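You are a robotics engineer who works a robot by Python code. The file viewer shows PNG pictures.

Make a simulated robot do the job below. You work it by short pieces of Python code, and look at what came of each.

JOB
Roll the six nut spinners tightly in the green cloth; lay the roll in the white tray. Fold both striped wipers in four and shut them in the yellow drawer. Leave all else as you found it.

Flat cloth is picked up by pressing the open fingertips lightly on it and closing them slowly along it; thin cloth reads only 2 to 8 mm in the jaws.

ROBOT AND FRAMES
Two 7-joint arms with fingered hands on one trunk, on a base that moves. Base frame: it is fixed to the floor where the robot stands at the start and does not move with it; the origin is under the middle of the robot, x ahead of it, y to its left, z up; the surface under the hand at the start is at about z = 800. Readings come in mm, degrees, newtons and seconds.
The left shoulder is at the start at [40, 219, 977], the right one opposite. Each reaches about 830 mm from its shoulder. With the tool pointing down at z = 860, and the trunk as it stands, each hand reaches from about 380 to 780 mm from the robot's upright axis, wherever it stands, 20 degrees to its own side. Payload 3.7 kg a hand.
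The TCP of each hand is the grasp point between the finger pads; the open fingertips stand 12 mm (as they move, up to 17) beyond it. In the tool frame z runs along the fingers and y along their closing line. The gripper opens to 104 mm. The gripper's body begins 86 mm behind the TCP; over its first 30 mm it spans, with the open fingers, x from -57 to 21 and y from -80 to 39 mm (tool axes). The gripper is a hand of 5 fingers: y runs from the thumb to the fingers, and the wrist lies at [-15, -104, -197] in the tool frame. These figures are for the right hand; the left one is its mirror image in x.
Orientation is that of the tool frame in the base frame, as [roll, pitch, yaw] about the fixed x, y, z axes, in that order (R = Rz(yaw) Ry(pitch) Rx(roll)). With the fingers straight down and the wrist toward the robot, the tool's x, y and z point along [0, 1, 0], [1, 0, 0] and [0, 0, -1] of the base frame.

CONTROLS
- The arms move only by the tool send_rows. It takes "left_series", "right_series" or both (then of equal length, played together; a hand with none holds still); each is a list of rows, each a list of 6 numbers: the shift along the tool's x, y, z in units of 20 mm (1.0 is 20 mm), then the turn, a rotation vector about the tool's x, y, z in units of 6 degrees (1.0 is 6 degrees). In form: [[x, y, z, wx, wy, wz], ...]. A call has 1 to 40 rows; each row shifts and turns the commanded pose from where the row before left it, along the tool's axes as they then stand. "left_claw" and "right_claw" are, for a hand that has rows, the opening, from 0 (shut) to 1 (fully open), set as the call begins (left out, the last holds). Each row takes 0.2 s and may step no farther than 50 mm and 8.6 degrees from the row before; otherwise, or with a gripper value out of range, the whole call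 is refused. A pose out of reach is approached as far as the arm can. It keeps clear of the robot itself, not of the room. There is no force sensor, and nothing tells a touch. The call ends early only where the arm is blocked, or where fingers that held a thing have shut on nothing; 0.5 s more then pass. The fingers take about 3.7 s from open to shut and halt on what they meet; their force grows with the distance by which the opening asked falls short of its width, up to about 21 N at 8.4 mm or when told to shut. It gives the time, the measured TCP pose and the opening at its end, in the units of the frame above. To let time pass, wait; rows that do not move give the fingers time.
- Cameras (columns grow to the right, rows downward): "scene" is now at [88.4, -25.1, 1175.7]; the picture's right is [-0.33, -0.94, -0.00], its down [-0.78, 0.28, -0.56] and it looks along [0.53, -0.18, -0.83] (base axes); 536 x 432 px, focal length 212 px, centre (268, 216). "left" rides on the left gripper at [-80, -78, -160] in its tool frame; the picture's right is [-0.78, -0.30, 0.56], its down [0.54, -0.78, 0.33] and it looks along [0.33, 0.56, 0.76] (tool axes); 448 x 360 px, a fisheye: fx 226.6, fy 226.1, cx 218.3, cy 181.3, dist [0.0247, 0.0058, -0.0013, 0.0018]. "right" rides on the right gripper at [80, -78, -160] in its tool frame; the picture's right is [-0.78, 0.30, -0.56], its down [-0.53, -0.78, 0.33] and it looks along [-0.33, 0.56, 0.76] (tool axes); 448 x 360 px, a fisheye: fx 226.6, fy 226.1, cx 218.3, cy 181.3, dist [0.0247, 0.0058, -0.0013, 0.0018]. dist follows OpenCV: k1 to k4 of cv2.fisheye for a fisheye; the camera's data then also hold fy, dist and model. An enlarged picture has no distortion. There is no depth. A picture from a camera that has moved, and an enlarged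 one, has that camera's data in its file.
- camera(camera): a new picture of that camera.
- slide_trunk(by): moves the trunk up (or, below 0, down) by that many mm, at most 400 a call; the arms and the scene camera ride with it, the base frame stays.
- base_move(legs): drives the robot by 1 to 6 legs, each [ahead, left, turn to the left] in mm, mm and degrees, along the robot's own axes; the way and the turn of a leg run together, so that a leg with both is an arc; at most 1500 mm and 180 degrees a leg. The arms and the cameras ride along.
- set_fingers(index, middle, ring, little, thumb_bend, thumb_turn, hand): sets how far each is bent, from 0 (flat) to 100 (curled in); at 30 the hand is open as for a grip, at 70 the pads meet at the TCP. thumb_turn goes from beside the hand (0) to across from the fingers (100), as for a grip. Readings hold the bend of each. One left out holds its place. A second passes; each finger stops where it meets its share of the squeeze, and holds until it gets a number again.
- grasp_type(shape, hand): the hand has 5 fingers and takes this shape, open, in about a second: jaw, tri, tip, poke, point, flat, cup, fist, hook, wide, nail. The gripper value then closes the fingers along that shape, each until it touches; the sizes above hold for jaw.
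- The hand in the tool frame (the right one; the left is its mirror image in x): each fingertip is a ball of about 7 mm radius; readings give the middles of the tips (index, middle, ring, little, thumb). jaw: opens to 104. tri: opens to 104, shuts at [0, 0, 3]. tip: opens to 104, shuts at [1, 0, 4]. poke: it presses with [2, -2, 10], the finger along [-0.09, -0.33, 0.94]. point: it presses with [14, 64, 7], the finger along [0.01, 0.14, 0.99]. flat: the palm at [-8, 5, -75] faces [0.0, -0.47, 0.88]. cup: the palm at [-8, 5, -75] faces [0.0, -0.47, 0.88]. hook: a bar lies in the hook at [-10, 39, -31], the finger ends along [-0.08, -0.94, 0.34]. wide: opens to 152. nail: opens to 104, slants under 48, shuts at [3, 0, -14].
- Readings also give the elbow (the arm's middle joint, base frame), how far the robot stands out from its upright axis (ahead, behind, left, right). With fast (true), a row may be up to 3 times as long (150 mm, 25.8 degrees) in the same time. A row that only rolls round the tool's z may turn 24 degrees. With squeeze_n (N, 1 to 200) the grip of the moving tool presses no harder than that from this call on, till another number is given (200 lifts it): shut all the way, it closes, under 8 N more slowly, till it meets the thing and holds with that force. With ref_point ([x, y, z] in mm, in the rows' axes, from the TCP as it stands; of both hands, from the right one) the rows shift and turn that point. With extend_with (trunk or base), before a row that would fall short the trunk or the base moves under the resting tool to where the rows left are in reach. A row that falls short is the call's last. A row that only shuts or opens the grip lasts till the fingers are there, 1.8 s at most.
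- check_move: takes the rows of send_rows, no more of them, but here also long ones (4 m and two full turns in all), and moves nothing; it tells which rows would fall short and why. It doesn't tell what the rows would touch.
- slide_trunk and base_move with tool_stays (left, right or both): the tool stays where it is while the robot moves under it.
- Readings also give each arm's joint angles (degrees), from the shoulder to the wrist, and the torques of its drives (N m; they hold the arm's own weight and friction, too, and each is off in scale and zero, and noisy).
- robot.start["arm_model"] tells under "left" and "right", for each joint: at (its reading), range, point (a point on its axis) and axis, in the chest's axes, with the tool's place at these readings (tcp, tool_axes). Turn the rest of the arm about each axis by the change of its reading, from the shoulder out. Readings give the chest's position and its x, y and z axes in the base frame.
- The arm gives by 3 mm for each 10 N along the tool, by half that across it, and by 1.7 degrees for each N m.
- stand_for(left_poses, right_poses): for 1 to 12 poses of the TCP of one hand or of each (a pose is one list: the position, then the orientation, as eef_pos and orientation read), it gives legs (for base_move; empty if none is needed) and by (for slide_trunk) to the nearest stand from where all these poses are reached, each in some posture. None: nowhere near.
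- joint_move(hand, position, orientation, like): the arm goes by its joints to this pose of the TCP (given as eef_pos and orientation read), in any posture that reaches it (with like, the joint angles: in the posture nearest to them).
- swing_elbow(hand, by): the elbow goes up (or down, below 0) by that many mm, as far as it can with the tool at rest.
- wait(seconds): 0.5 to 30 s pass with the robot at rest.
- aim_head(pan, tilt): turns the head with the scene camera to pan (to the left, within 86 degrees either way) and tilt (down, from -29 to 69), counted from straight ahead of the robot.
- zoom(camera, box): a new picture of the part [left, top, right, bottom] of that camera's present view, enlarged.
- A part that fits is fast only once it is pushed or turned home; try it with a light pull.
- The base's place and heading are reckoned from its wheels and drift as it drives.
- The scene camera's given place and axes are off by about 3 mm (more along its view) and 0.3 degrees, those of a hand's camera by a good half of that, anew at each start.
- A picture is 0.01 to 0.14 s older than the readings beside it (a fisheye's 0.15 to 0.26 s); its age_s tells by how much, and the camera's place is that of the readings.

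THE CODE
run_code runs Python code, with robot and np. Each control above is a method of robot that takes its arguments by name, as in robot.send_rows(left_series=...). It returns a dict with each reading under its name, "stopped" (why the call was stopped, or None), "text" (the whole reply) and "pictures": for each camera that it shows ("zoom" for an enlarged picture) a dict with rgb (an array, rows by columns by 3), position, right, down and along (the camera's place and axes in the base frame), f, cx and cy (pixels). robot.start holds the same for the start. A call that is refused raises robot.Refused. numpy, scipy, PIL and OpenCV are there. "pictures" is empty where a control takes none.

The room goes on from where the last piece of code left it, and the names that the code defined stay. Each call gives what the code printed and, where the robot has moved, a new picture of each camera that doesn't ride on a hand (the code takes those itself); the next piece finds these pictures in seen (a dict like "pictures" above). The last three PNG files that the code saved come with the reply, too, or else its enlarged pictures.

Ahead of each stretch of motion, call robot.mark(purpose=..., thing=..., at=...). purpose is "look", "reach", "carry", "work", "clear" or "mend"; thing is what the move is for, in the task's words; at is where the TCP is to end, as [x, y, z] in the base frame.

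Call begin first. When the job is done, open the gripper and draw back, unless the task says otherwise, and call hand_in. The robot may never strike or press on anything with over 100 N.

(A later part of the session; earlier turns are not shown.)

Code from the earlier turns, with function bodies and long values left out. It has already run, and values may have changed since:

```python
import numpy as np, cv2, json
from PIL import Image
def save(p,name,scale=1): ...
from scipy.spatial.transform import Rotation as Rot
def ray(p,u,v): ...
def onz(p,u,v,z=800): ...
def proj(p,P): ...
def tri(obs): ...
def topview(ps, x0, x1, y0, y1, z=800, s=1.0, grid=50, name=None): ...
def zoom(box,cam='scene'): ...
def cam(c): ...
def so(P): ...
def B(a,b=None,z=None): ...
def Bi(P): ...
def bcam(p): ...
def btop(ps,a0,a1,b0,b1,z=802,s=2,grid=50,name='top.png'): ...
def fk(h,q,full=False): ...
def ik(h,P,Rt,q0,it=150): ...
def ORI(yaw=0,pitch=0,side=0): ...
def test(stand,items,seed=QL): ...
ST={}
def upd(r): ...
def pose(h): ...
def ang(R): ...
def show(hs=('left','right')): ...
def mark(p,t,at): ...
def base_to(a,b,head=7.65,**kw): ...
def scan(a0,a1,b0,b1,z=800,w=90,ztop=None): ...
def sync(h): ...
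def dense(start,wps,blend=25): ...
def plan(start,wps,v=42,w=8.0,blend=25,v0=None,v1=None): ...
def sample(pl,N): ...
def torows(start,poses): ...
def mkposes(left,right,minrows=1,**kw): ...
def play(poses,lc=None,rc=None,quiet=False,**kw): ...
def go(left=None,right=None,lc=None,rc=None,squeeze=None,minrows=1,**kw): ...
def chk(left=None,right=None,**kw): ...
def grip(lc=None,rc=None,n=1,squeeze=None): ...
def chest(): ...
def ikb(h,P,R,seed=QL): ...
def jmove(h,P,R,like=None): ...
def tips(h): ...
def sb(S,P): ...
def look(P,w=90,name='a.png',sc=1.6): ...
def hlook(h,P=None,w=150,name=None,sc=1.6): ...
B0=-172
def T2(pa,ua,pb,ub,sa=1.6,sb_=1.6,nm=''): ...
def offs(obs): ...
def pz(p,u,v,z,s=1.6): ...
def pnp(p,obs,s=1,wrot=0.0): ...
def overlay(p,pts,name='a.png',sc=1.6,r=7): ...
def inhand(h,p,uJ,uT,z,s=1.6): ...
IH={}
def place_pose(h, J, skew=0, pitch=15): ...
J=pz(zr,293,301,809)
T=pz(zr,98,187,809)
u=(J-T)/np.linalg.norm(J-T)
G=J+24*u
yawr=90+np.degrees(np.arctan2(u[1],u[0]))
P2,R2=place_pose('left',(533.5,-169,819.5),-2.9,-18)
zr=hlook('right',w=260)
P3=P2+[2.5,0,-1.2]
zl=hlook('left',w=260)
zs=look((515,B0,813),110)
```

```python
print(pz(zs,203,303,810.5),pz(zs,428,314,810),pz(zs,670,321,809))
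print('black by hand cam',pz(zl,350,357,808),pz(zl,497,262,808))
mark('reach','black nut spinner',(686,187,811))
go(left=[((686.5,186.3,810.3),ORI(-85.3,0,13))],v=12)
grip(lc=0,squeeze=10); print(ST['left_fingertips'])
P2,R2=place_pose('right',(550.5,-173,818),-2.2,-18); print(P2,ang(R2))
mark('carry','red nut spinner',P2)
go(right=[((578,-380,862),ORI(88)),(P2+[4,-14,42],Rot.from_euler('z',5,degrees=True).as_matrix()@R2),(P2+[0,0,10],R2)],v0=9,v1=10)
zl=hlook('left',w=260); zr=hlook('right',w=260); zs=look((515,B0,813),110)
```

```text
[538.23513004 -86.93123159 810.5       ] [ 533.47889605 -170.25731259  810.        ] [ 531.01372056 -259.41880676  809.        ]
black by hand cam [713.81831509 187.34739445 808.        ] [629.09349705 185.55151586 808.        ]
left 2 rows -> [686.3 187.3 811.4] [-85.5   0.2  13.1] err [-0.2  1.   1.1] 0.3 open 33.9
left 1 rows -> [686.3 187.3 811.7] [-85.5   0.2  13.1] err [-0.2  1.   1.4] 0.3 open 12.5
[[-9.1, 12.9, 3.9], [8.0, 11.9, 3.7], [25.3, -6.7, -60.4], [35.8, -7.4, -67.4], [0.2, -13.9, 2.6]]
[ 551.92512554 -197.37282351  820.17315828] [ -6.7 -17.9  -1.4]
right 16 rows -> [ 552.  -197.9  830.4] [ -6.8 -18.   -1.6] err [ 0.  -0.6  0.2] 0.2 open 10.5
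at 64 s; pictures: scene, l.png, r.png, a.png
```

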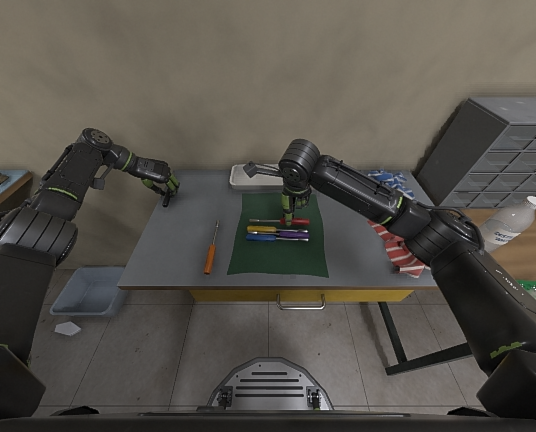

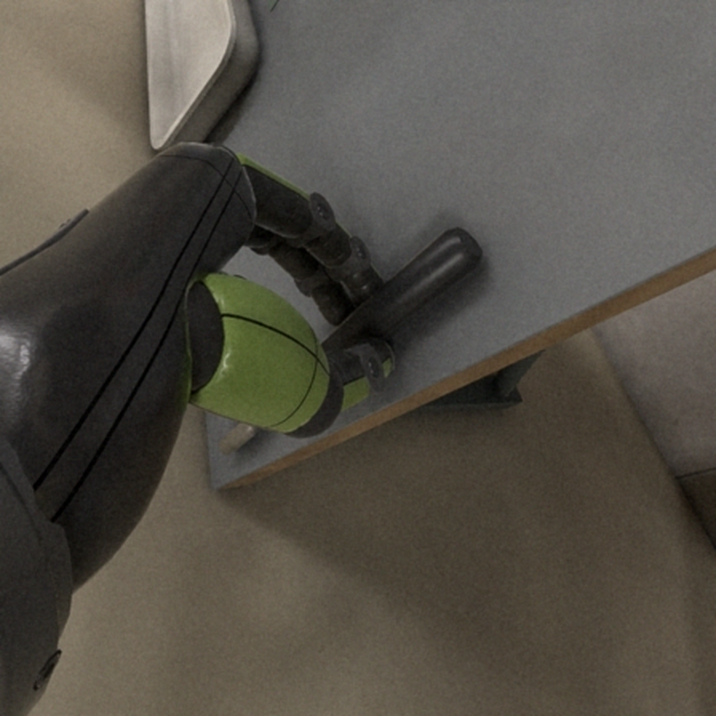

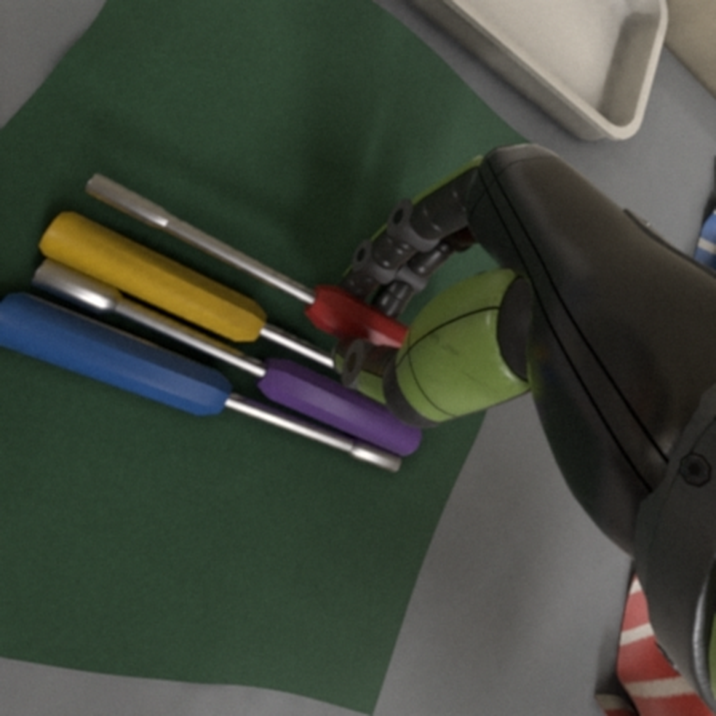

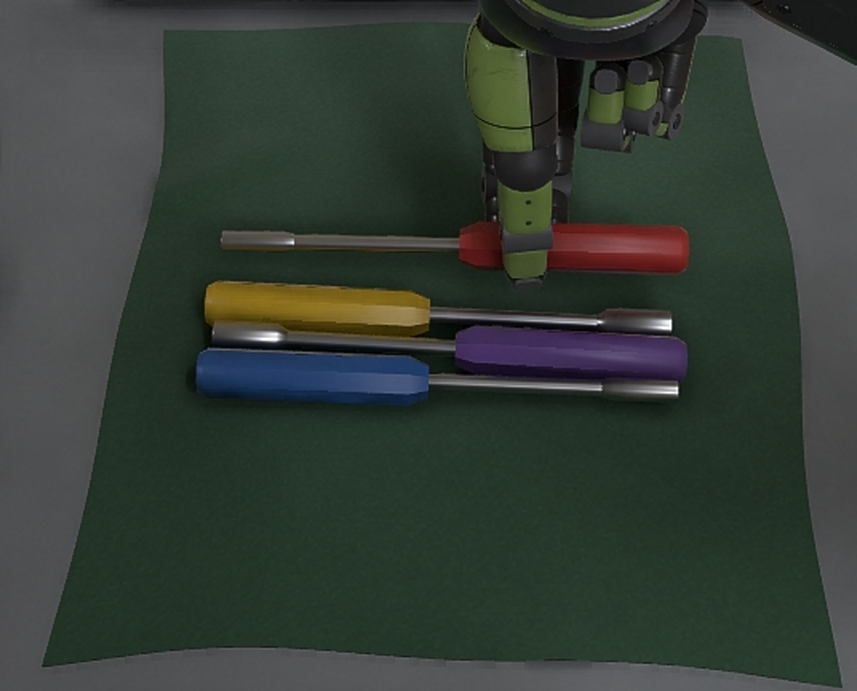

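```python
print(pz(zs,460,245,828.5),pz(zs,221,240,828.5),pz(zs,688,249,828.5))
print('hand cam: yelJ',pz(zr,262,329,810),'redJ',pz(zr,311,301,828),pz(zr,90,184,828))
P,R=pose('left'); bt=R.T@(pz(zl,470,245,808)-P); tp=R.T@(pz(zl,226,446,808)-P); print(bt,tp,np.linalg.norm(tp-bt))
j=bt+(tp-bt)*83/172; IH['left']=(j,tp); print(j)
```

```text
[ 551.23214129 -181.31844072  828.5       ] [553.58173439 -93.22414487 828.5       ] [ 549.37195344 -265.00311101  828.5       ]
hand cam: yelJ [ 534.40711787 -165.31302411  810.        ] redJ [ 551.1237229  -173.42181101  828.        ] [556.34747471 -89.11191362 828.        ]
[-56.30016558  -1.46153201  -9.20770404] [106.44266846  -7.02631229  28.63512152] 167.17737961869997
[22.23271364 -4.14686203  9.05365945]
at 64 s; pictures: none, as the robot has not moved
```

```python
P3=P2+[-1.5,1.5,0]
mark('carry','red nut spinner',P3)
go(right=[(P3,R2)],v=7)
mark('clear','red nut spinner',P3+[0,0,45])
grip(rc=26)
wp=[(P3+[0,2,50],Rot.from_euler('z',3,degrees=True).as_matrix()@R2),((460,0,868),ORI(86)),((456,10,832),ORI(90))]
r=chk(right=wp,v0=12,v1=12)
if 'every row' in r['text']:
    mark('reach','orange nut spinner',(456,10,832))
    go(right=wp,rc=34,v0=12,v1=12)
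    zr=hlook('right',w=300); show()
```

```text
right 2 rows -> [ 550.7 -195.6  820.4] [ -6.8 -18.   -1.6] err [0.2 0.2 0.2] 0.2 open 10.5
right 1 rows -> [ 550.5 -195.8  820.3] [ -6.8 -18.   -1.6] err [0.1 0.  0.1] 0.2 open 26.5
16 rows: every row is in reach
right fingertips at the last pose, as now bent (base frame): [[440.0, 90.0, 828.0], [457.0, 92.0, 828.0], [477.0, 68.0, 889.0], [489.0, 68.0, 895.0], [454.0, 50.0, 829.0]]
right 16 rows -> [456.7  10.8 832. ] [89.8 -0.1  0.2] err [0.7 0.8 0. ] 0.3 open 33.9
left [686.2 187.9 811.8] [-85.5   0.3  13.1] open 12.1 tri q [ 71.  33. -46.  33.  92. -84. -99.] elb [ 357.  234. 1005.]
right [456.7  10.8 832. ] [89.8 -0.1  0.2] open 33.9 tri q [ 64.   3. -68.  88.  71. -71. -14.] elb [ 385. -365.  952.]
t 69.6 base [  57.4 -149.5] 7.5 chest z 1081.5
at 70 s; pictures: scene, r.png
```

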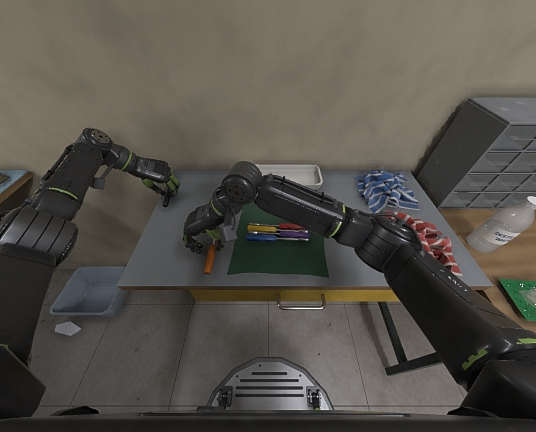

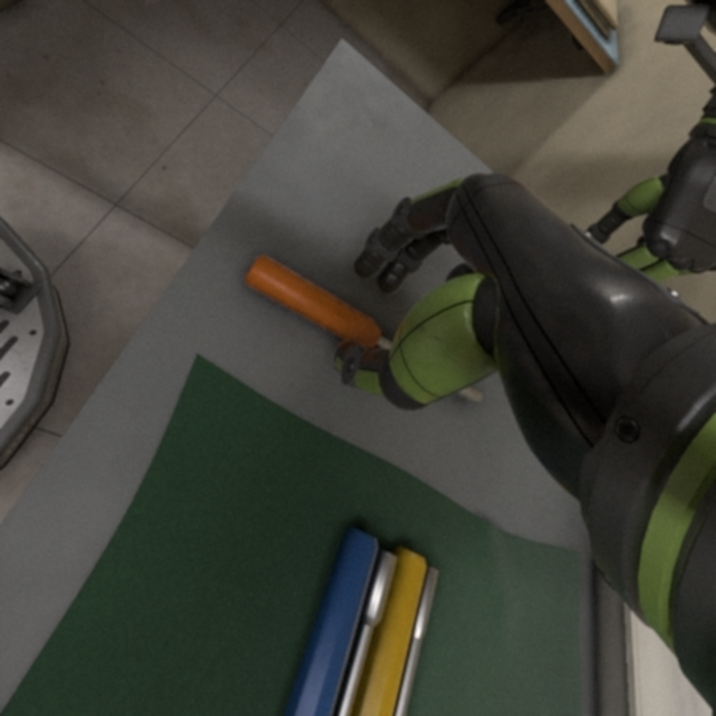

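```python
Bt=pz(zr,253,272,809); J=pz(zr,379,340,809); T=pz(zr,481,398,809); print(Bt,J,T)
u=(T-Bt)/np.linalg.norm(T-Bt); G=J-25*u; yawr=90+np.degrees(np.arctan2(u[1],u[0])); print(G,yawr)
mark('reach','orange nut spinner',(G[0],G[1],812))
go(right=[((G[0]-.5,G[1]-.5,812),ORI(90+(yawr-90)*.5))],v=12)
grip(rc=0,squeeze=10); print(ST['right_fingertips'])
zr=hlook('right',w=300); zs=look((520,B0,813),90)
```

```text
[400.00362332   9.37107675 809.        ] [480.74290784  11.25922869 809.        ] [566.36027287  11.4734811  809.        ]
[455.74490407  10.94330557 809.        ] 90.72406173170782
right 2 rows -> [456.4  10.6 812.2] [90.2 -0.1  0.2] err [1.1 0.2 0.2] 0.3 open 33.9
right 1 rows -> [456.8  10.5 812.5] [90.2 -0.1  0.2] err [1.5 0.  0.5] 0.3 open 10.9
[[8.9, 12.6, 3.6], [-7.8, 11.4, 3.9], [-25.3, -6.3, -61.4], [-36.3, -7.3, -66.9], [-0.5, -13.5, 2.8]]
at 72 s; pictures: scene, r.png, a.png
```

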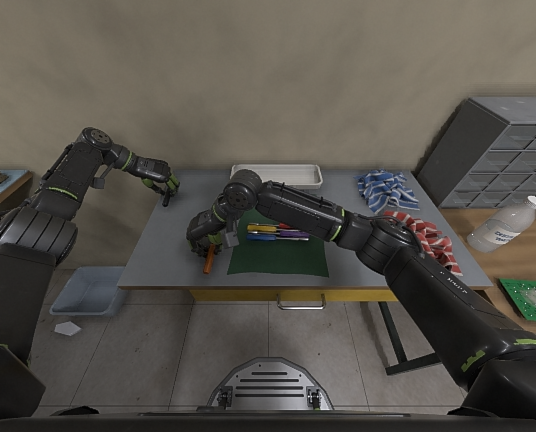

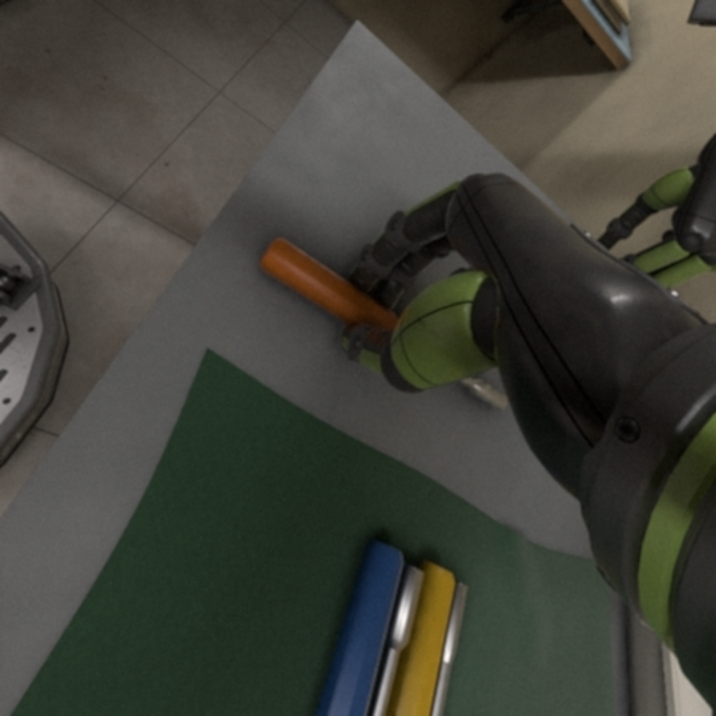

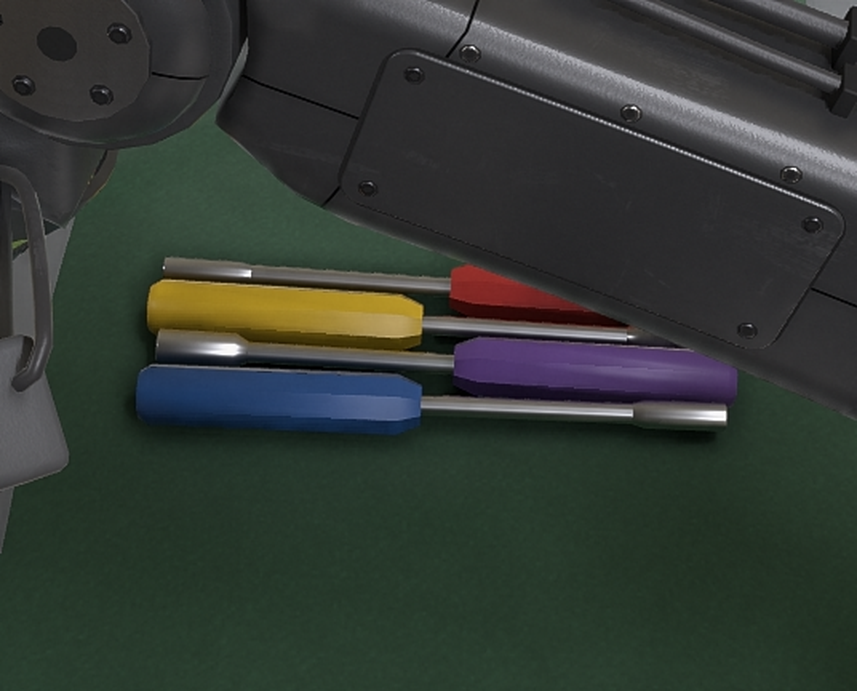

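```python
P,R=pose('right'); bt=R.T@(pz(zr,269,254,809)-P); tp=R.T@(pz(zr,506,405,809)-P); print(bt,tp,np.linalg.norm(tp-bt))
j=bt+(tp-bt)*83/172; IH['right']=(j,tp); print(j)
P2,R2=place_pose('right',(515.5,-163,829),-7.5,-4); print(P2,ang(R2))
mark('carry','orange nut spinner',P2)
go(right=[((458,4,865),ORI(86)),(P2+[-4,10,36],Rot.from_euler('z',5,degrees=True).as_matrix()@R2),(P2+[0,0,8],R2)],v0=9,v1=10)
zr=hlook('right',w=260); zs=look((520,B0,813),90); print(ST['right_fingertips'])
```

```text
[57.34459817  1.80972995  3.6970396 ] [-110.41412852   -2.98252327    3.11981198] 167.82815397247725
[-23.60874087  -0.50281085   3.41849371]
[ 518.64894575 -139.59733527  832.42213208] [-5.9 -4.   0.1]
right 15 rows -> [ 519.4 -140.4  840.9] [-6.1 -4.2  0.1] err [ 0.8 -0.8  0.5] 0.3 open 10.5
[[8.9, 12.6, 3.6], [-7.8, 11.4, 3.9], [-25.3, -3.7, -65.8], [-37.7, -5.6, -71.2], [0.5, -14.8, 2.6]]
at 76 s; pictures: scene, r.png, a.png
```

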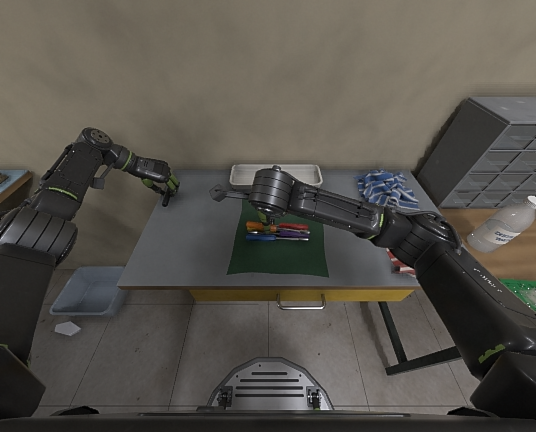

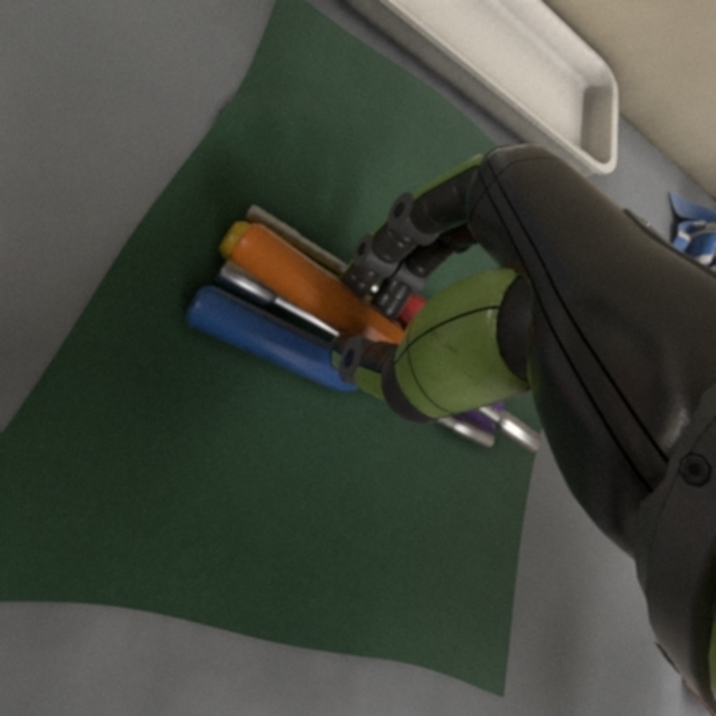

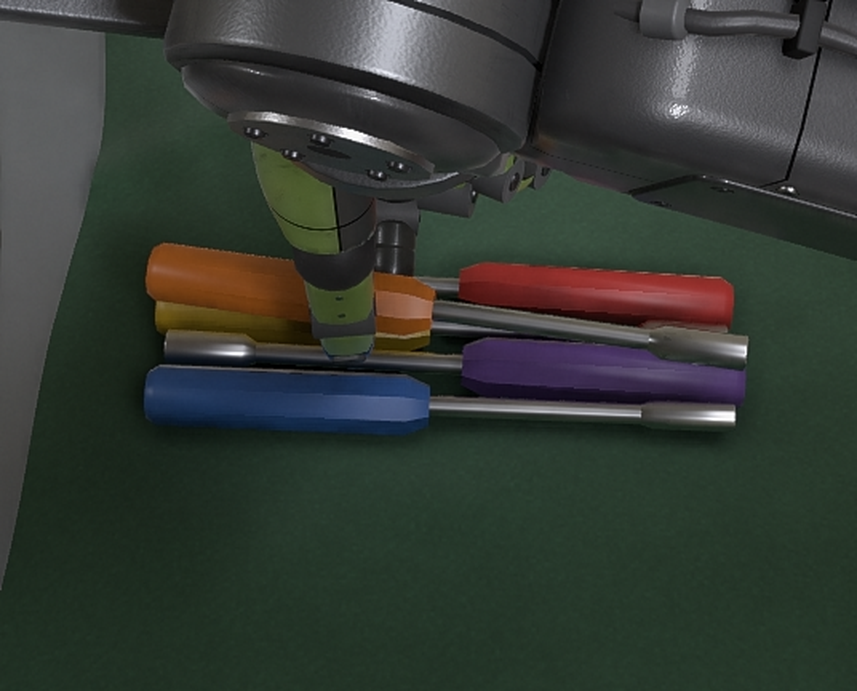

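```python
print('orange butt,J,T',pz(zs,147,271,837.5),pz(zs,434,308,837.5),pz(zs,747,349,837.5))
print('blue',pz(zs,146,396,810),pz(zs,429,405,810),pz(zs,735,415,809))
print('purple',pz(zs,166,346,809),pz(zs,463,363,810),pz(zs,745,382,810))
print('red',pz(zs,459,287,810),pz(zs,733,300,810))
```

```text
orange butt,J,T [531.18061346 -86.84446167 837.5       ] [ 517.53393815 -169.91819408  837.5       ] [ 502.89224401 -257.62532059  837.5       ]
blue [506.47892048 -86.17779486 810.        ] [ 503.32403519 -168.94122212  810.        ] [ 500.55594461 -258.01674595  809.        ]
purple [525.63819329 -90.78371576 809.        ] [ 518.61944578 -179.41842149  810.        ] [ 511.71719054 -262.23046662  810.        ]
red [ 547.66788057 -179.25300409  810.        ] [ 542.65185099 -262.58407653  810.        ]
at 76 s; pictures: none, as the robot has not moved
```

```python
P3,R3=place_pose('right',(513.5,-163,827.5),-5.7,-4)
mark('carry','orange nut spinner',P3)
go(right=[(P3,R3)],v=6)
mark('clear','orange nut spinner',(430,-450,905))
grip(rc=25)
go(right=[(P3+[0,-2,60],R3),((430,-450,905),ORI(15))],v0=12,v1=20)
zs=look((520,B0,813),90)
P2,R2=place_pose('left',(536,-180,829),-7.5,0); print(P2,ang(R2))
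wp=[((678,180,865),ORI(-81,0,13)),(P2+[6,14,38],Rot.from_euler('z',-5,degrees=True).as_matrix()@R2),(P2+[0,0,8],R2)]
chk(left=wp,v0=9,v1=10);
```

```text
right 2 rows -> [ 516.4 -140.5  831.3] [-4.3 -4.3 -0.1] err [ 0.5 -1.   0.4] 0.4 open 10.1
right 1 rows -> [ 516.3 -140.2  831.3] [-4.3 -4.3 -0.1] err [ 0.4 -0.7  0.4] 0.4 open 22.6
right 11 rows -> [ 429.6 -450.7  905.3] [14.8 -0.   0.2] err [-0.4 -0.7  0.3] 0.2 open 22.6
[ 536.43695501 -202.61192364  838.05365945] [-9.5  0.   0. ]
14 rows: every row is in reach
left fingertips at the last pose, as now bent (base frame): [[571.0, -138.0, 844.0], [570.0, -121.0, 843.0], [555.0, -104.0, 912.0], [554.0, -92.0, 918.0], [544.0, -128.0, 844.0]]
at 81 s; pictures: scene, a.png
```

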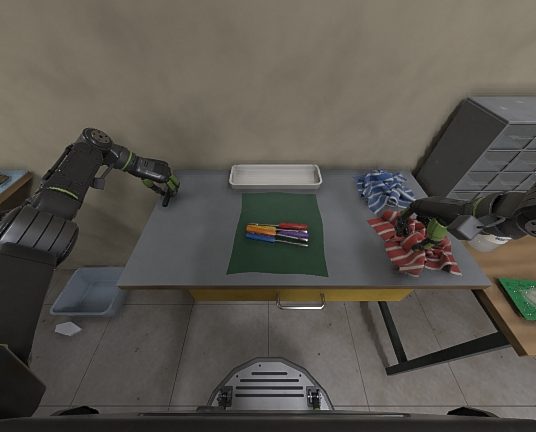

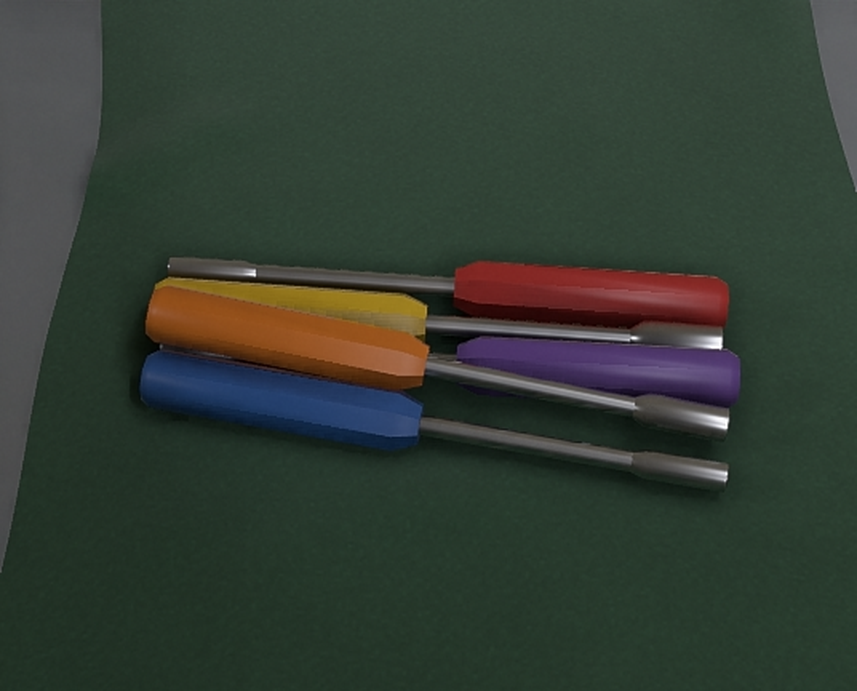

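```python
def place_pose(h,J,skew=0,pitch=0):
    j,t=IH[h]; d=(t-j)/np.linalg.norm(t-j); d=d*np.sign(d[0])
    ax=np.cross(d,[1,0,0]); A=Rot.from_rotvec(ax/max(np.linalg.norm(ax),1e-9)*np.arccos(d[0])).as_matrix()
    R=ORI(skew,pitch)@A
    return np.array(J,float)-R@j,R
P2,R2=place_pose('left',(536,-180,828),-6.5,0); print(P2,ang(R2))
wp=[((678,180,865),ORI(-81,0,13)),(P2+[6,14,38],Rot.from_euler('z',-5,degrees=True).as_matrix()@R2),(P2+[0,0,9],R2)]
r=chk(left=wp,v0=9,v1=10)
if 'every row' in r['text']:
    mark('carry','black nut spinner',P2)
    go(left=wp,v0=9,v1=10); print(ST['left_fingertips']); show()
    zl=hlook('left',w=260); zs=look((520,B0,813),90)
```

```text
[ 536.65057043 -204.05872011  831.77008155] [-8.4 -0.2 13.1]
14 rows: every row is in reach
left fingertips at the last pose, as now bent (base frame): [[571.0, -138.0, 837.0], [571.0, -122.0, 840.0], [555.0, -120.0, 911.0], [554.0, -110.0, 920.0], [544.0, -129.0, 839.0]]
left 14 rows -> [ 536.4 -203.4  842.6] [-8.7 -0.2 13.2] err [-0.3  0.6  1.8] 0.3 open 12.9
[[-9.3, 13.0, 3.3], [8.0, 11.9, 3.7], [25.2, -3.8, -64.3], [36.7, -5.0, -71.8], [-0.7, -14.2, 2.9]]
left [ 536.4 -203.4  842.6] [-8.7 -0.2 13.2] open 12.9 tri q [  73.    4.  -79.   95.   34. -102.   67.] elb [399.  72. 990.]
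right [ 429.7 -450.9  905.1] [14.8 -0.   0.2] open 22.6 tri q [ 66.  90. -61. 136.  74. -62.  35.] elb [ 112. -684. 1084.]
t 85.0 base [  57.3 -149.5] 7.5 chest z 1080.9
at 85 s; pictures: scene, l.png, a.png
```

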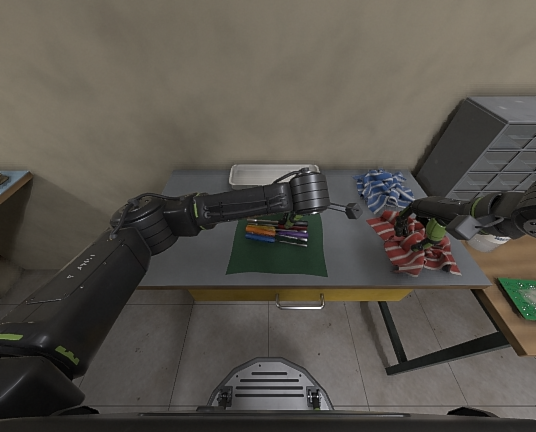

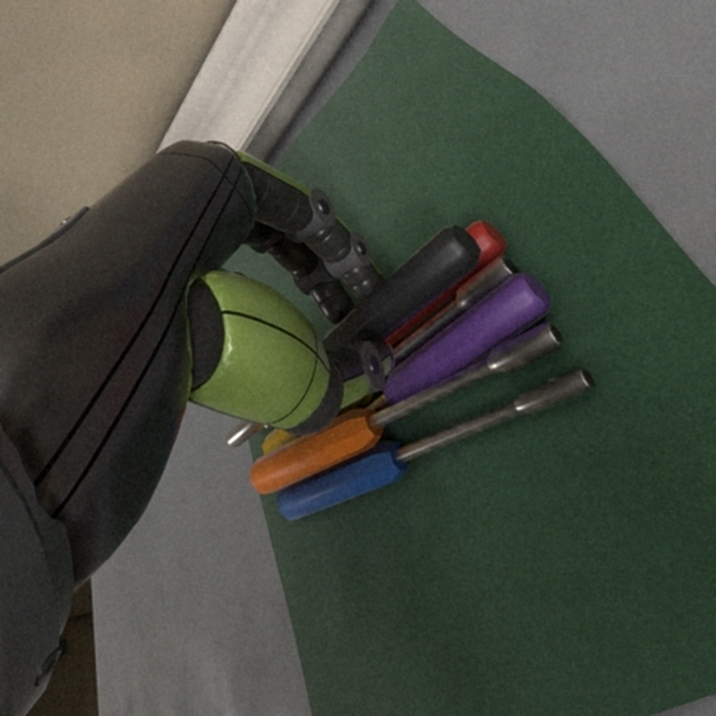

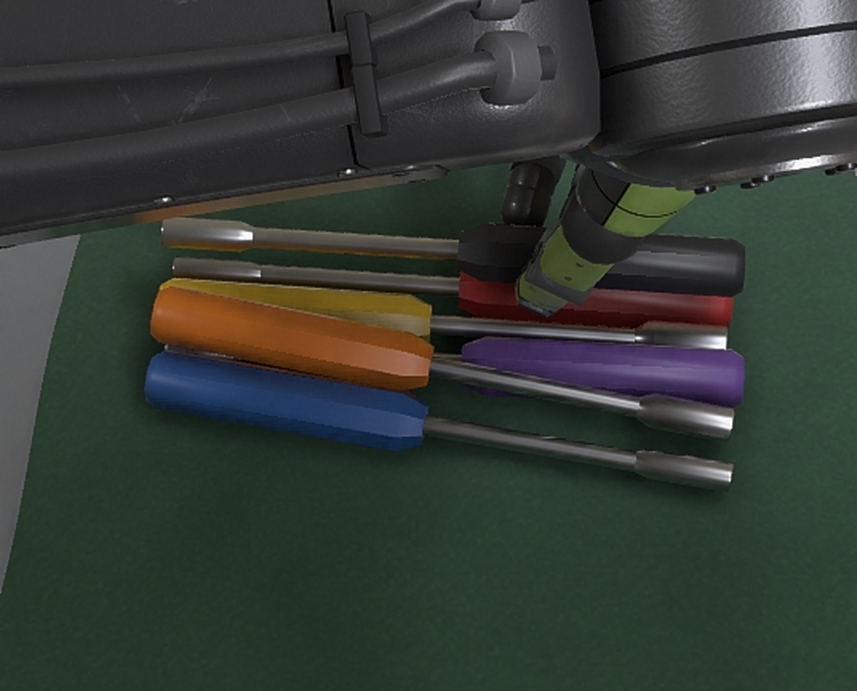

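```python
print('black T,J,butt',pz(zs,162,233,838.8),pz(zs,458,250,838.8),pz(zs,743,266,838.8))
T2(zs,(162,233),zl,(230,444),nm='T');T2(zs,(743,266),zl,(470,245),nm='butt');
print('orange',pz(zs,151,314,823),pz(zs,432,362,819),pz(zs,733,423,809))
```

```text
black T,J,butt [544.61404058 -90.31404006 838.8       ] [ 537.87279277 -177.58834818  838.8       ] [ 531.61980983 -260.36452218  838.8       ]
T [548.3 -89.7 834.5] [0. 0.]
butt [ 526.  -259.8  842.8] [1.9 1.9]
orange [526.64729724 -87.0530701  823.        ] [ 511.81748255 -169.82902028  819.        ] [ 497.08153552 -257.22948748  809.        ]
at 85 s; pictures: none, as the robot has not moved
```

```python
P3=P2+[-2,-1.5,-1.5]
mark('carry','black nut spinner',P3)
go(left=[(P3,R2)],v=6)
mark('clear','black nut spinner',(430,-62,870))
grip(lc=26)
go(left=[(P3+[0,0,55],R2),((432,-58,872),ORI(-12,1.5))],lc=30,v0=12,v1=20)
T=scan(380,710,-320,-30)
btop(T,380,710,-340,-20,z=801,s=3,grid=20,name='b.png'); zs=look((520,B0,813),90); zl=hlook('left',w=300)
```

```text
left 2 rows -> [ 534.1 -204.5  831.5] [-8.7 -0.2 13.2] err [-0.5  1.   1.2] 0.3 open 12.9
left 1 rows -> [ 534.1 -204.5  832. ] [-8.7 -0.2 13.2] err [-0.5  1.   1.7] 0.3 open 25.4
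left 7 rows -> [430.4 -57.8 873.9] [-12.1   1.6   0.1] err [-1.6  0.2  1.9] 0.2 open 28.5
at 89 s; pictures: scene, b.png, a.png, l.png
```

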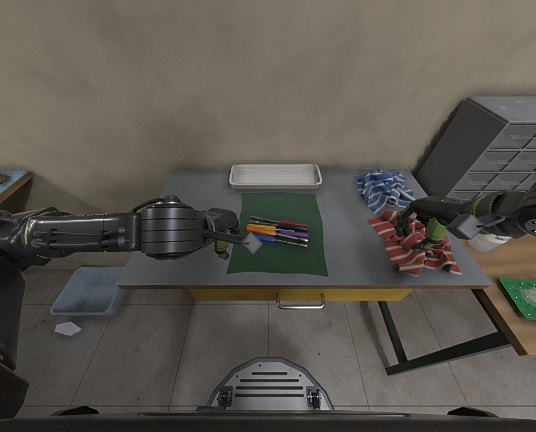

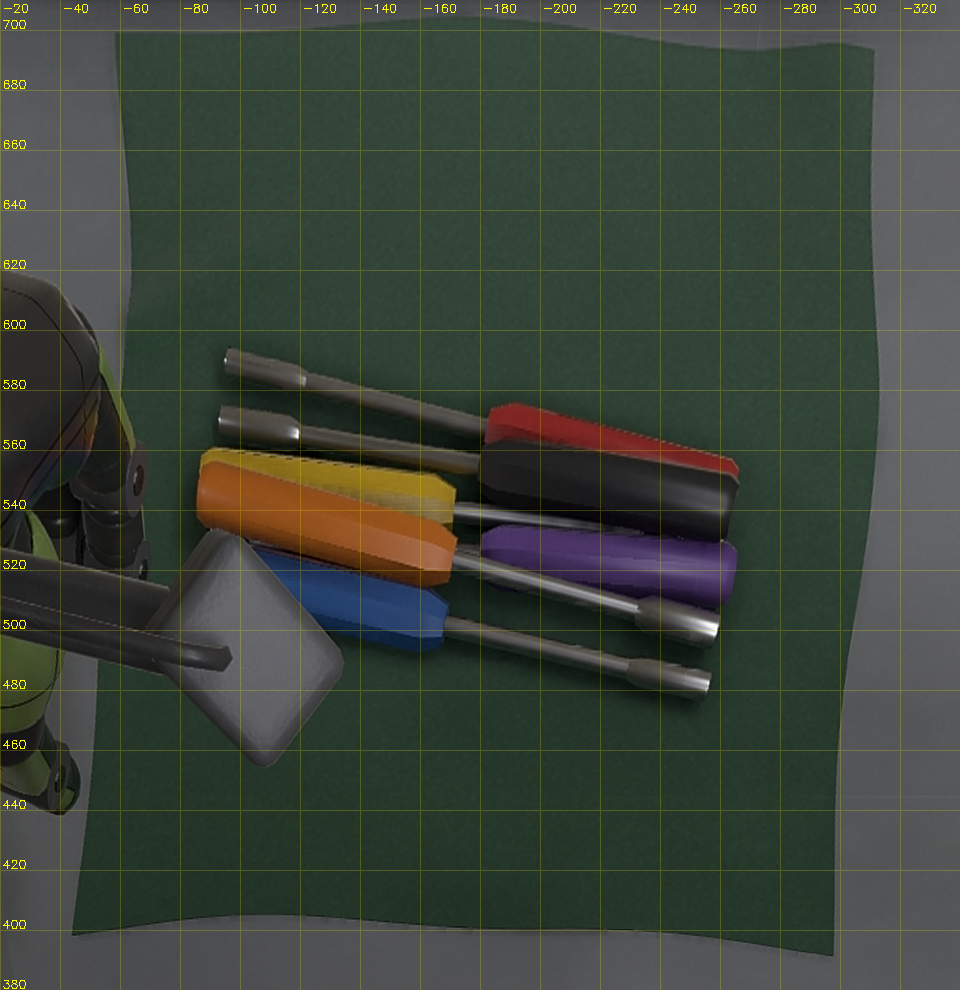

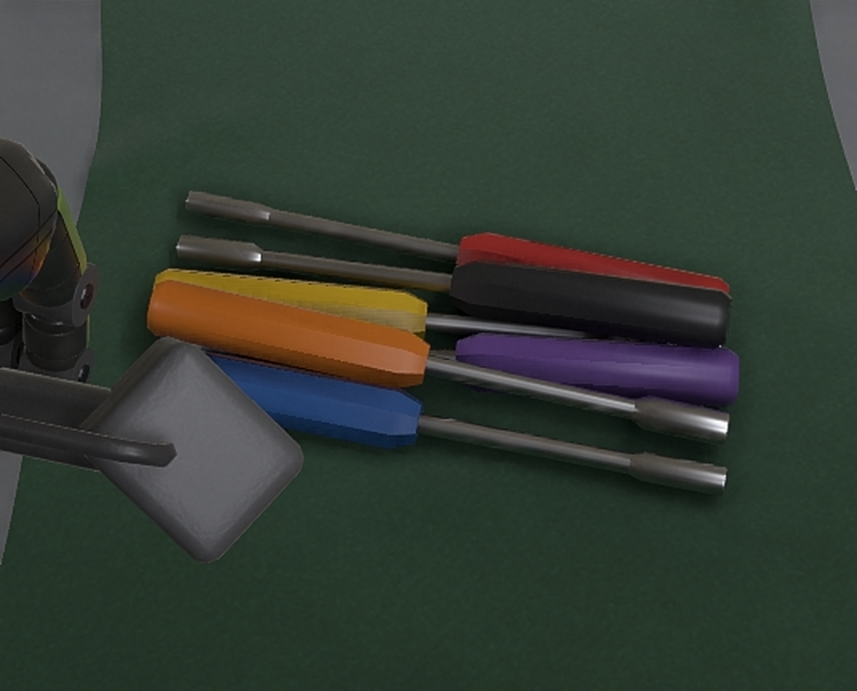

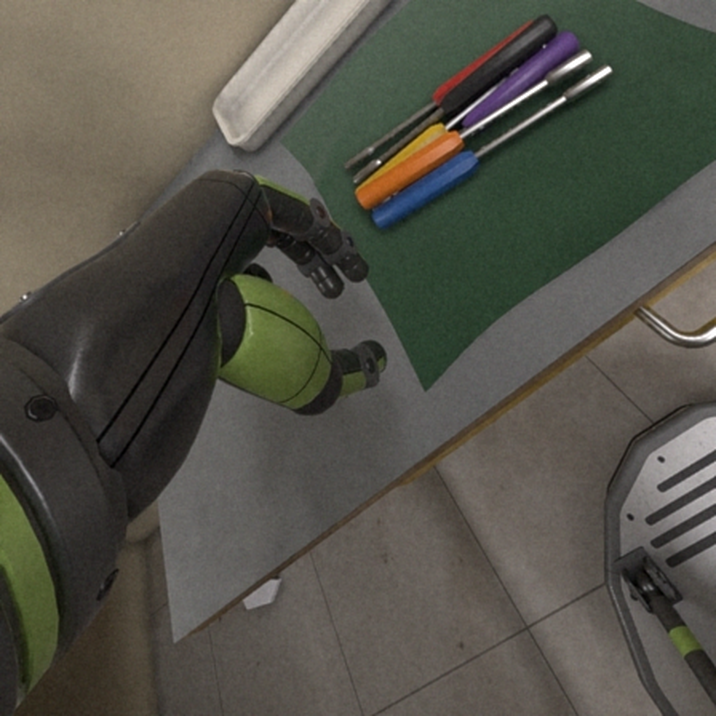

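```python
def thumb_at(Pt,yaw,half,z,pitch=1.5):
    d=np.array([np.cos(np.radians(yaw)),np.sin(np.radians(yaw)),0]); P=np.array([Pt[0],Pt[1],0.])+half*d; P[2]=z; return P,ORI(yaw,pitch)
PL,RL=thumb_at((406.5,-60),-14,20.5,822); PR,RR=thumb_at((399.5,-284+6.5),14,20.5,822)
wl=[(PL+[0,0,25],RL),(PL,RL)]; wr=[(PR+[0,-10,50],RR),(PR,RR)]
r=chk(left=wl,right=wr,v1=10)
if 'every row' in r['text']:
    mark('reach','green cloth',PL)
    go(left=wl,right=wr,lc=28,rc=28,v1=10); show()
    zl=hlook('left',w=200); zr=hlook('right',w=200)
    print(tips('left')[[0,1,4]],tips('right')[[0,1,4]])
```

```text
7 rows: right hand would fall short: row 4 (row 4: joint 4 at its end (1 is at the shoulder); short by 19.0 mm and 0.0 degrees; another posture of the arm reaches the last pose; with extend_with the robot looks for a place from which the rows are in reach)
left fingertips at the last pose, as now bent (base frame): [[452.0, -18.0, 820.0], [453.0, -2.0, 820.0], [425.0, 19.0, 878.0], [425.0, 31.0, 885.0], [408.0, -5.0, 820.0]]
right fingertips at the last pose, as now bent (base frame): [[466.0, -199.0, 819.0], [474.0, -214.0, 819.0], [453.0, -241.0, 878.0], [455.0, -252.0, 884.0], [433.0, -222.0, 818.0]]
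at 89 s; pictures: scene
```

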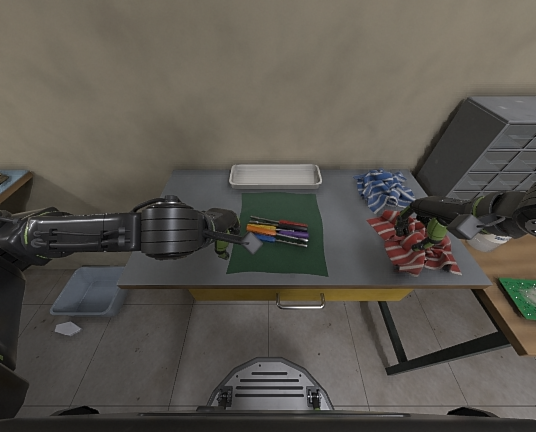

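```python
for yaw in (14,22,30):
    for z in (810,850,880):
        PR,RR=thumb_at((399.5,-277.5),yaw,20.5,z); q,e,m=ikb('right',PR,RR,[66,60,-70,136,50,-70,50]); print(yaw,z,np.round(q),round(e,1),round(m))
print(ST['left_joint angles'],ST['right_joint angles'])
```

```text
14 810 [ 63.  52. -81. 141.  33. -84.  74.] 0.0 3
14 850 [ 75.  52. -84. 143.  43. -84.  77.] 0.0 1
14 880 [ 84.  52. -85. 144.  50. -84.  78.] 0.0 0
22 810 [ 60.  54. -77. 141.  36. -77.  64.] 0.0 3
22 850 [ 71.  55. -79. 143.  45. -79.  66.] 0.0 1
22 880 [ 79.  55. -80. 143.  52. -80.  67.] 0.0 1
30 810 [ 58.  56. -75. 140.  40. -71.  54.] 0.0 4
30 850 [ 68.  57. -75. 141.  48. -74.  55.] 0.0 3
30 880 [ 76.  57. -76. 142.  55. -75.  56.] 0.0 2
[74.8, 42.2, -77.2, 139.9, 46.0, -94.3, 79.0] [66.5, 90.6, -61.0, 135.5, 74.2, -62.1, 34.6]
at 89 s; pictures: none, as the robot has not moved
```

```python
PL,RL=thumb_at((406.5,-60),-16,20.5,822); PR,RR=thumb_at((399.5,-284+6.5),16,20.5,822)
mark('reach','green cloth',PL)
upd(robot.slide_trunk(by=65,tool_stays='both')); sync('left'); sync('right'); show()
wl=[(PL+[0,0,25],RL),(PL,RL)]; wr=[(PR+[6,-40,55],RR),(PR,RR)]
r=chk(left=wl,right=wr,v1=10)
if 'every row' in r['text']:
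    go(left=wl,right=wr,lc=28,rc=28,v1=10); show()
    zl=hlook('left',w=200); zr=hlook('right',w=200)
    print(tips('left')[[0,1,4]],tips('right')[[0,1,4]])
```

```text
left [430.6 -57.  872.8] [-12.    1.6   0.1] open 28.5 tri q [ 67.  43. -85. 138.  32. -88.  80.] elb [ 321.  274. 1051.]
right [ 429.4 -450.5  905.1] [14.9 -0.1  0.3] open 22.6 tri q [ 64.  90. -74. 135.  60. -52.  40.] elb [ 113. -684. 1141.]
t 90.7 base [  57.4 -149.5] 7.5 chest z 1144.0
7 rows: every row is in reach
left fingertips at the last pose, as now bent (base frame): [[452.0, -21.0, 819.0], [455.0, -4.0, 819.0], [427.0, 18.0, 877.0], [428.0, 30.0, 884.0], [409.0, -5.0, 819.0]]
right fingertips at the last pose, as now bent (base frame): [[466.0, -198.0, 818.0], [474.0, -213.0, 818.0], [454.0, -240.0, 878.0], [457.0, -251.0, 884.0], [433.0, -222.0, 817.0]]
left 7 rows -> [427.1 -65.1 823. ] [-16.    1.5  -0.1] err [0.9 0.5 1. ] 0.1 open 27.3
right 7 rows -> [ 419.2 -271.5  821.6] [16.2  1.5  0. ] err [-0.   0.3 -0.4] 0.2 open 24.6
left [427.1 -65.1 823. ] [-16.    1.5  -0.1] open 27.3 tri q [ 61.  43. -90. 133.  23. -80.  78.] elb [ 309.  273. 1027.]
right [ 419.2 -271.5  821.6] [16.2  1.5  0. ] open 24.6 tri q [ 50.  52. -79. 137.  22. -78.  69.] elb [ 258. -604. 1013.]
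t 92.5 base [  57.3 -149.5] 7.5 chest z 1146.9
[[444.60955397 -80.06195923 818.5627813 ]
 [450.63580551 -61.60805489 818.94710809]
 [405.83753866 -59.85245406 819.82639919]] [[ 436.66913002 -256.8404297   818.34578269]
 [ 441.5006617  -273.76454794  818.24319926]
 [ 397.8115983  -277.85336428  817.21493852]]
at 93 s; pictures: scene, l.png, r.png
```

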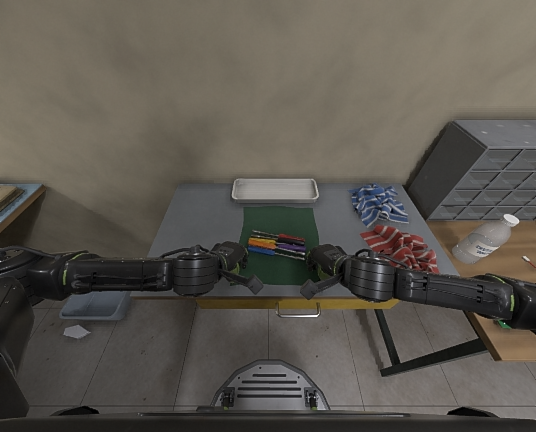

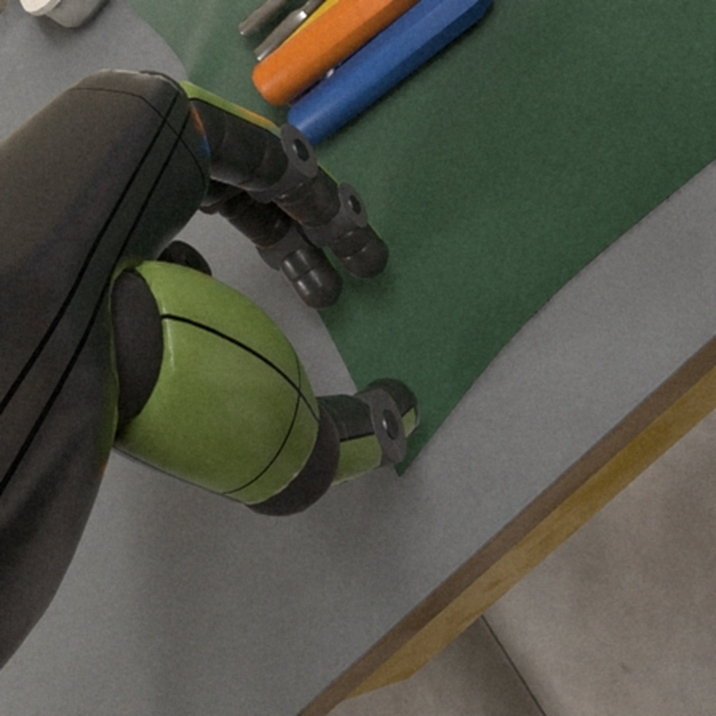

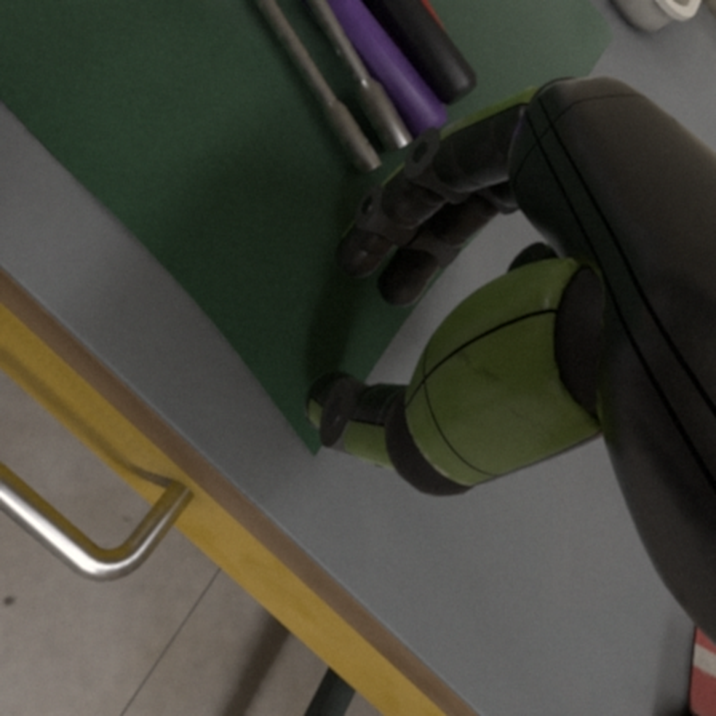

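```python
def tipmap(h,z=800,half=70,name=None,pts=None,s=5):
    c=hlook(h,w=230,name='_t.png'); P,R=pose(h); a0,a1,b0,b1=int(P[0]-half),int(P[0]+half),int(P[1]-half),int(P[1]+half)
    im=btop([cam(h),c],a0,a1,b0,b1,z,s,10,None)
    for X in (tips(h)[[0,1,4]] if pts is None else pts):
        cv2.circle(im,(int((b1-X[1])*s),int((a1-X[0])*s)),int(7*s),(255,0,255),1)
    Image.fromarray(im).save(name or h[0]+'.png')
tipmap('left',799); tipmap('right',801)
```

```text
at 93 s; pictures: l.png, _t.png, r.png
```

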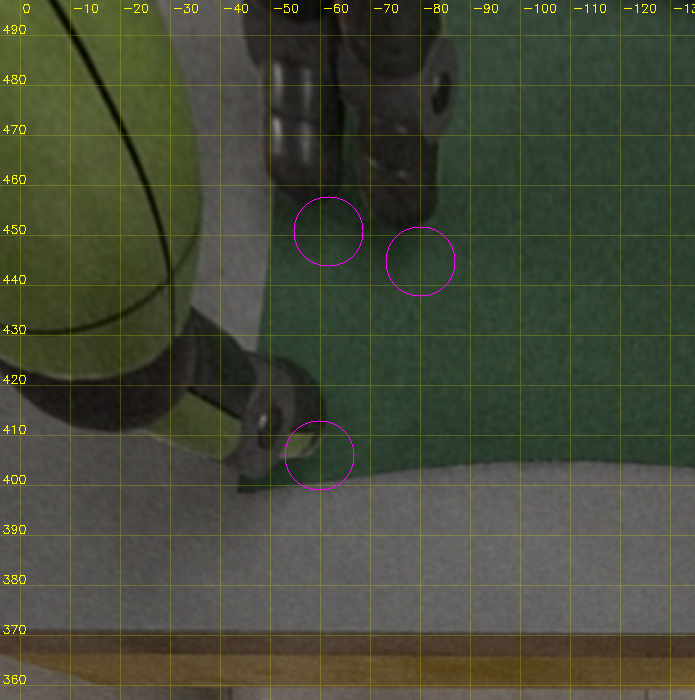

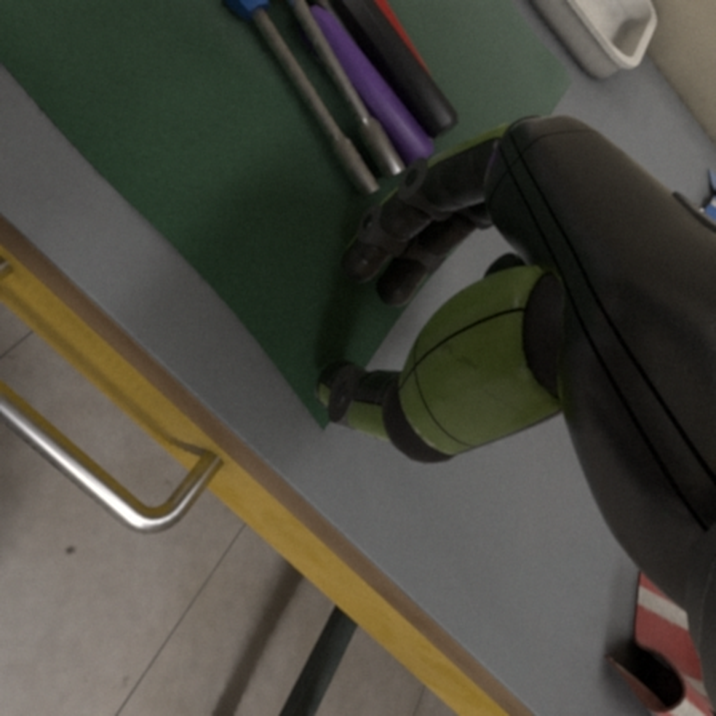

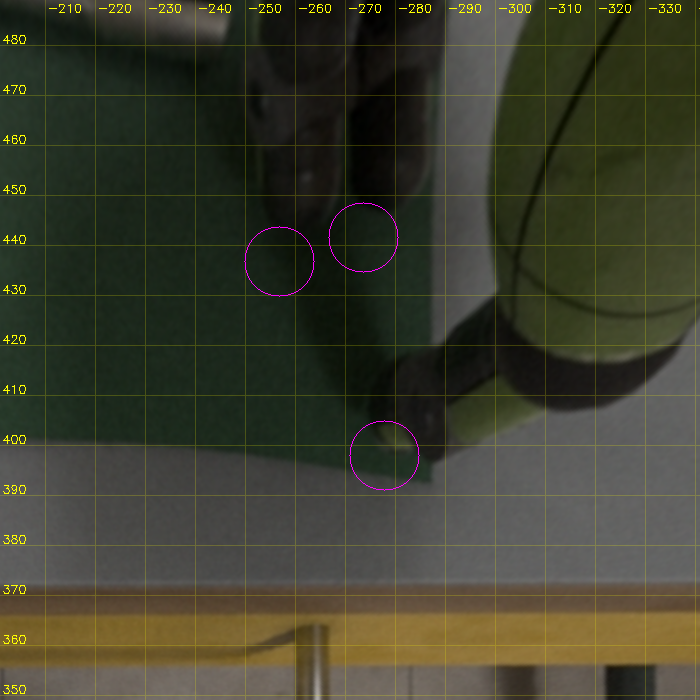

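```python
PL=PL+[0.5,2,0]; PR=PR+[2,0,0]; PL[2]=808.5; PR[2]=810.5
mark('reach','green cloth',PL)
go(left=[(PL,RL)],right=[(PR,RR)],v=5)
print(ST['left_fingertips'],ST['right_fingertips']); print(tips('left')[[0,1,4]],tips('right')[[0,1,4]])
```

```text
left 3 rows -> [427.2 -63.6 812.2] [-16.    1.5  -0.2] err [0.5 0.  3.7] 0.2 open 27.7
right 3 rows -> [ 420.8 -271.4  813.1] [16.2  1.5  0. ] err [-0.4  0.4  2.6] 0.2 open 25.0
[[-9.5, 20.8, 5.0], [9.9, 21.5, 4.6], [24.5, -7.6, -55.0], [37.6, -7.9, -61.6], [-1.0, -21.2, 3.3]] [[9.2, 20.8, 3.8], [-8.4, 20.7, 3.9], [-25.3, -6.9, -56.2], [-36.1, -9.8, -62.2], [-0.2, -20.8, 2.3]]
[[444.70798886 -78.56942609 807.77938222]
 [450.73441769 -60.11490552 808.12984783]
 [406.66679243 -58.77846554 808.34969365]] [[ 438.29482602 -256.75609391  809.84578269]
 [ 443.1263577  -273.68021216  809.74319926]
 [ 400.96313383 -277.42844809  810.25630763]]
at 94 s; pictures: scene
```

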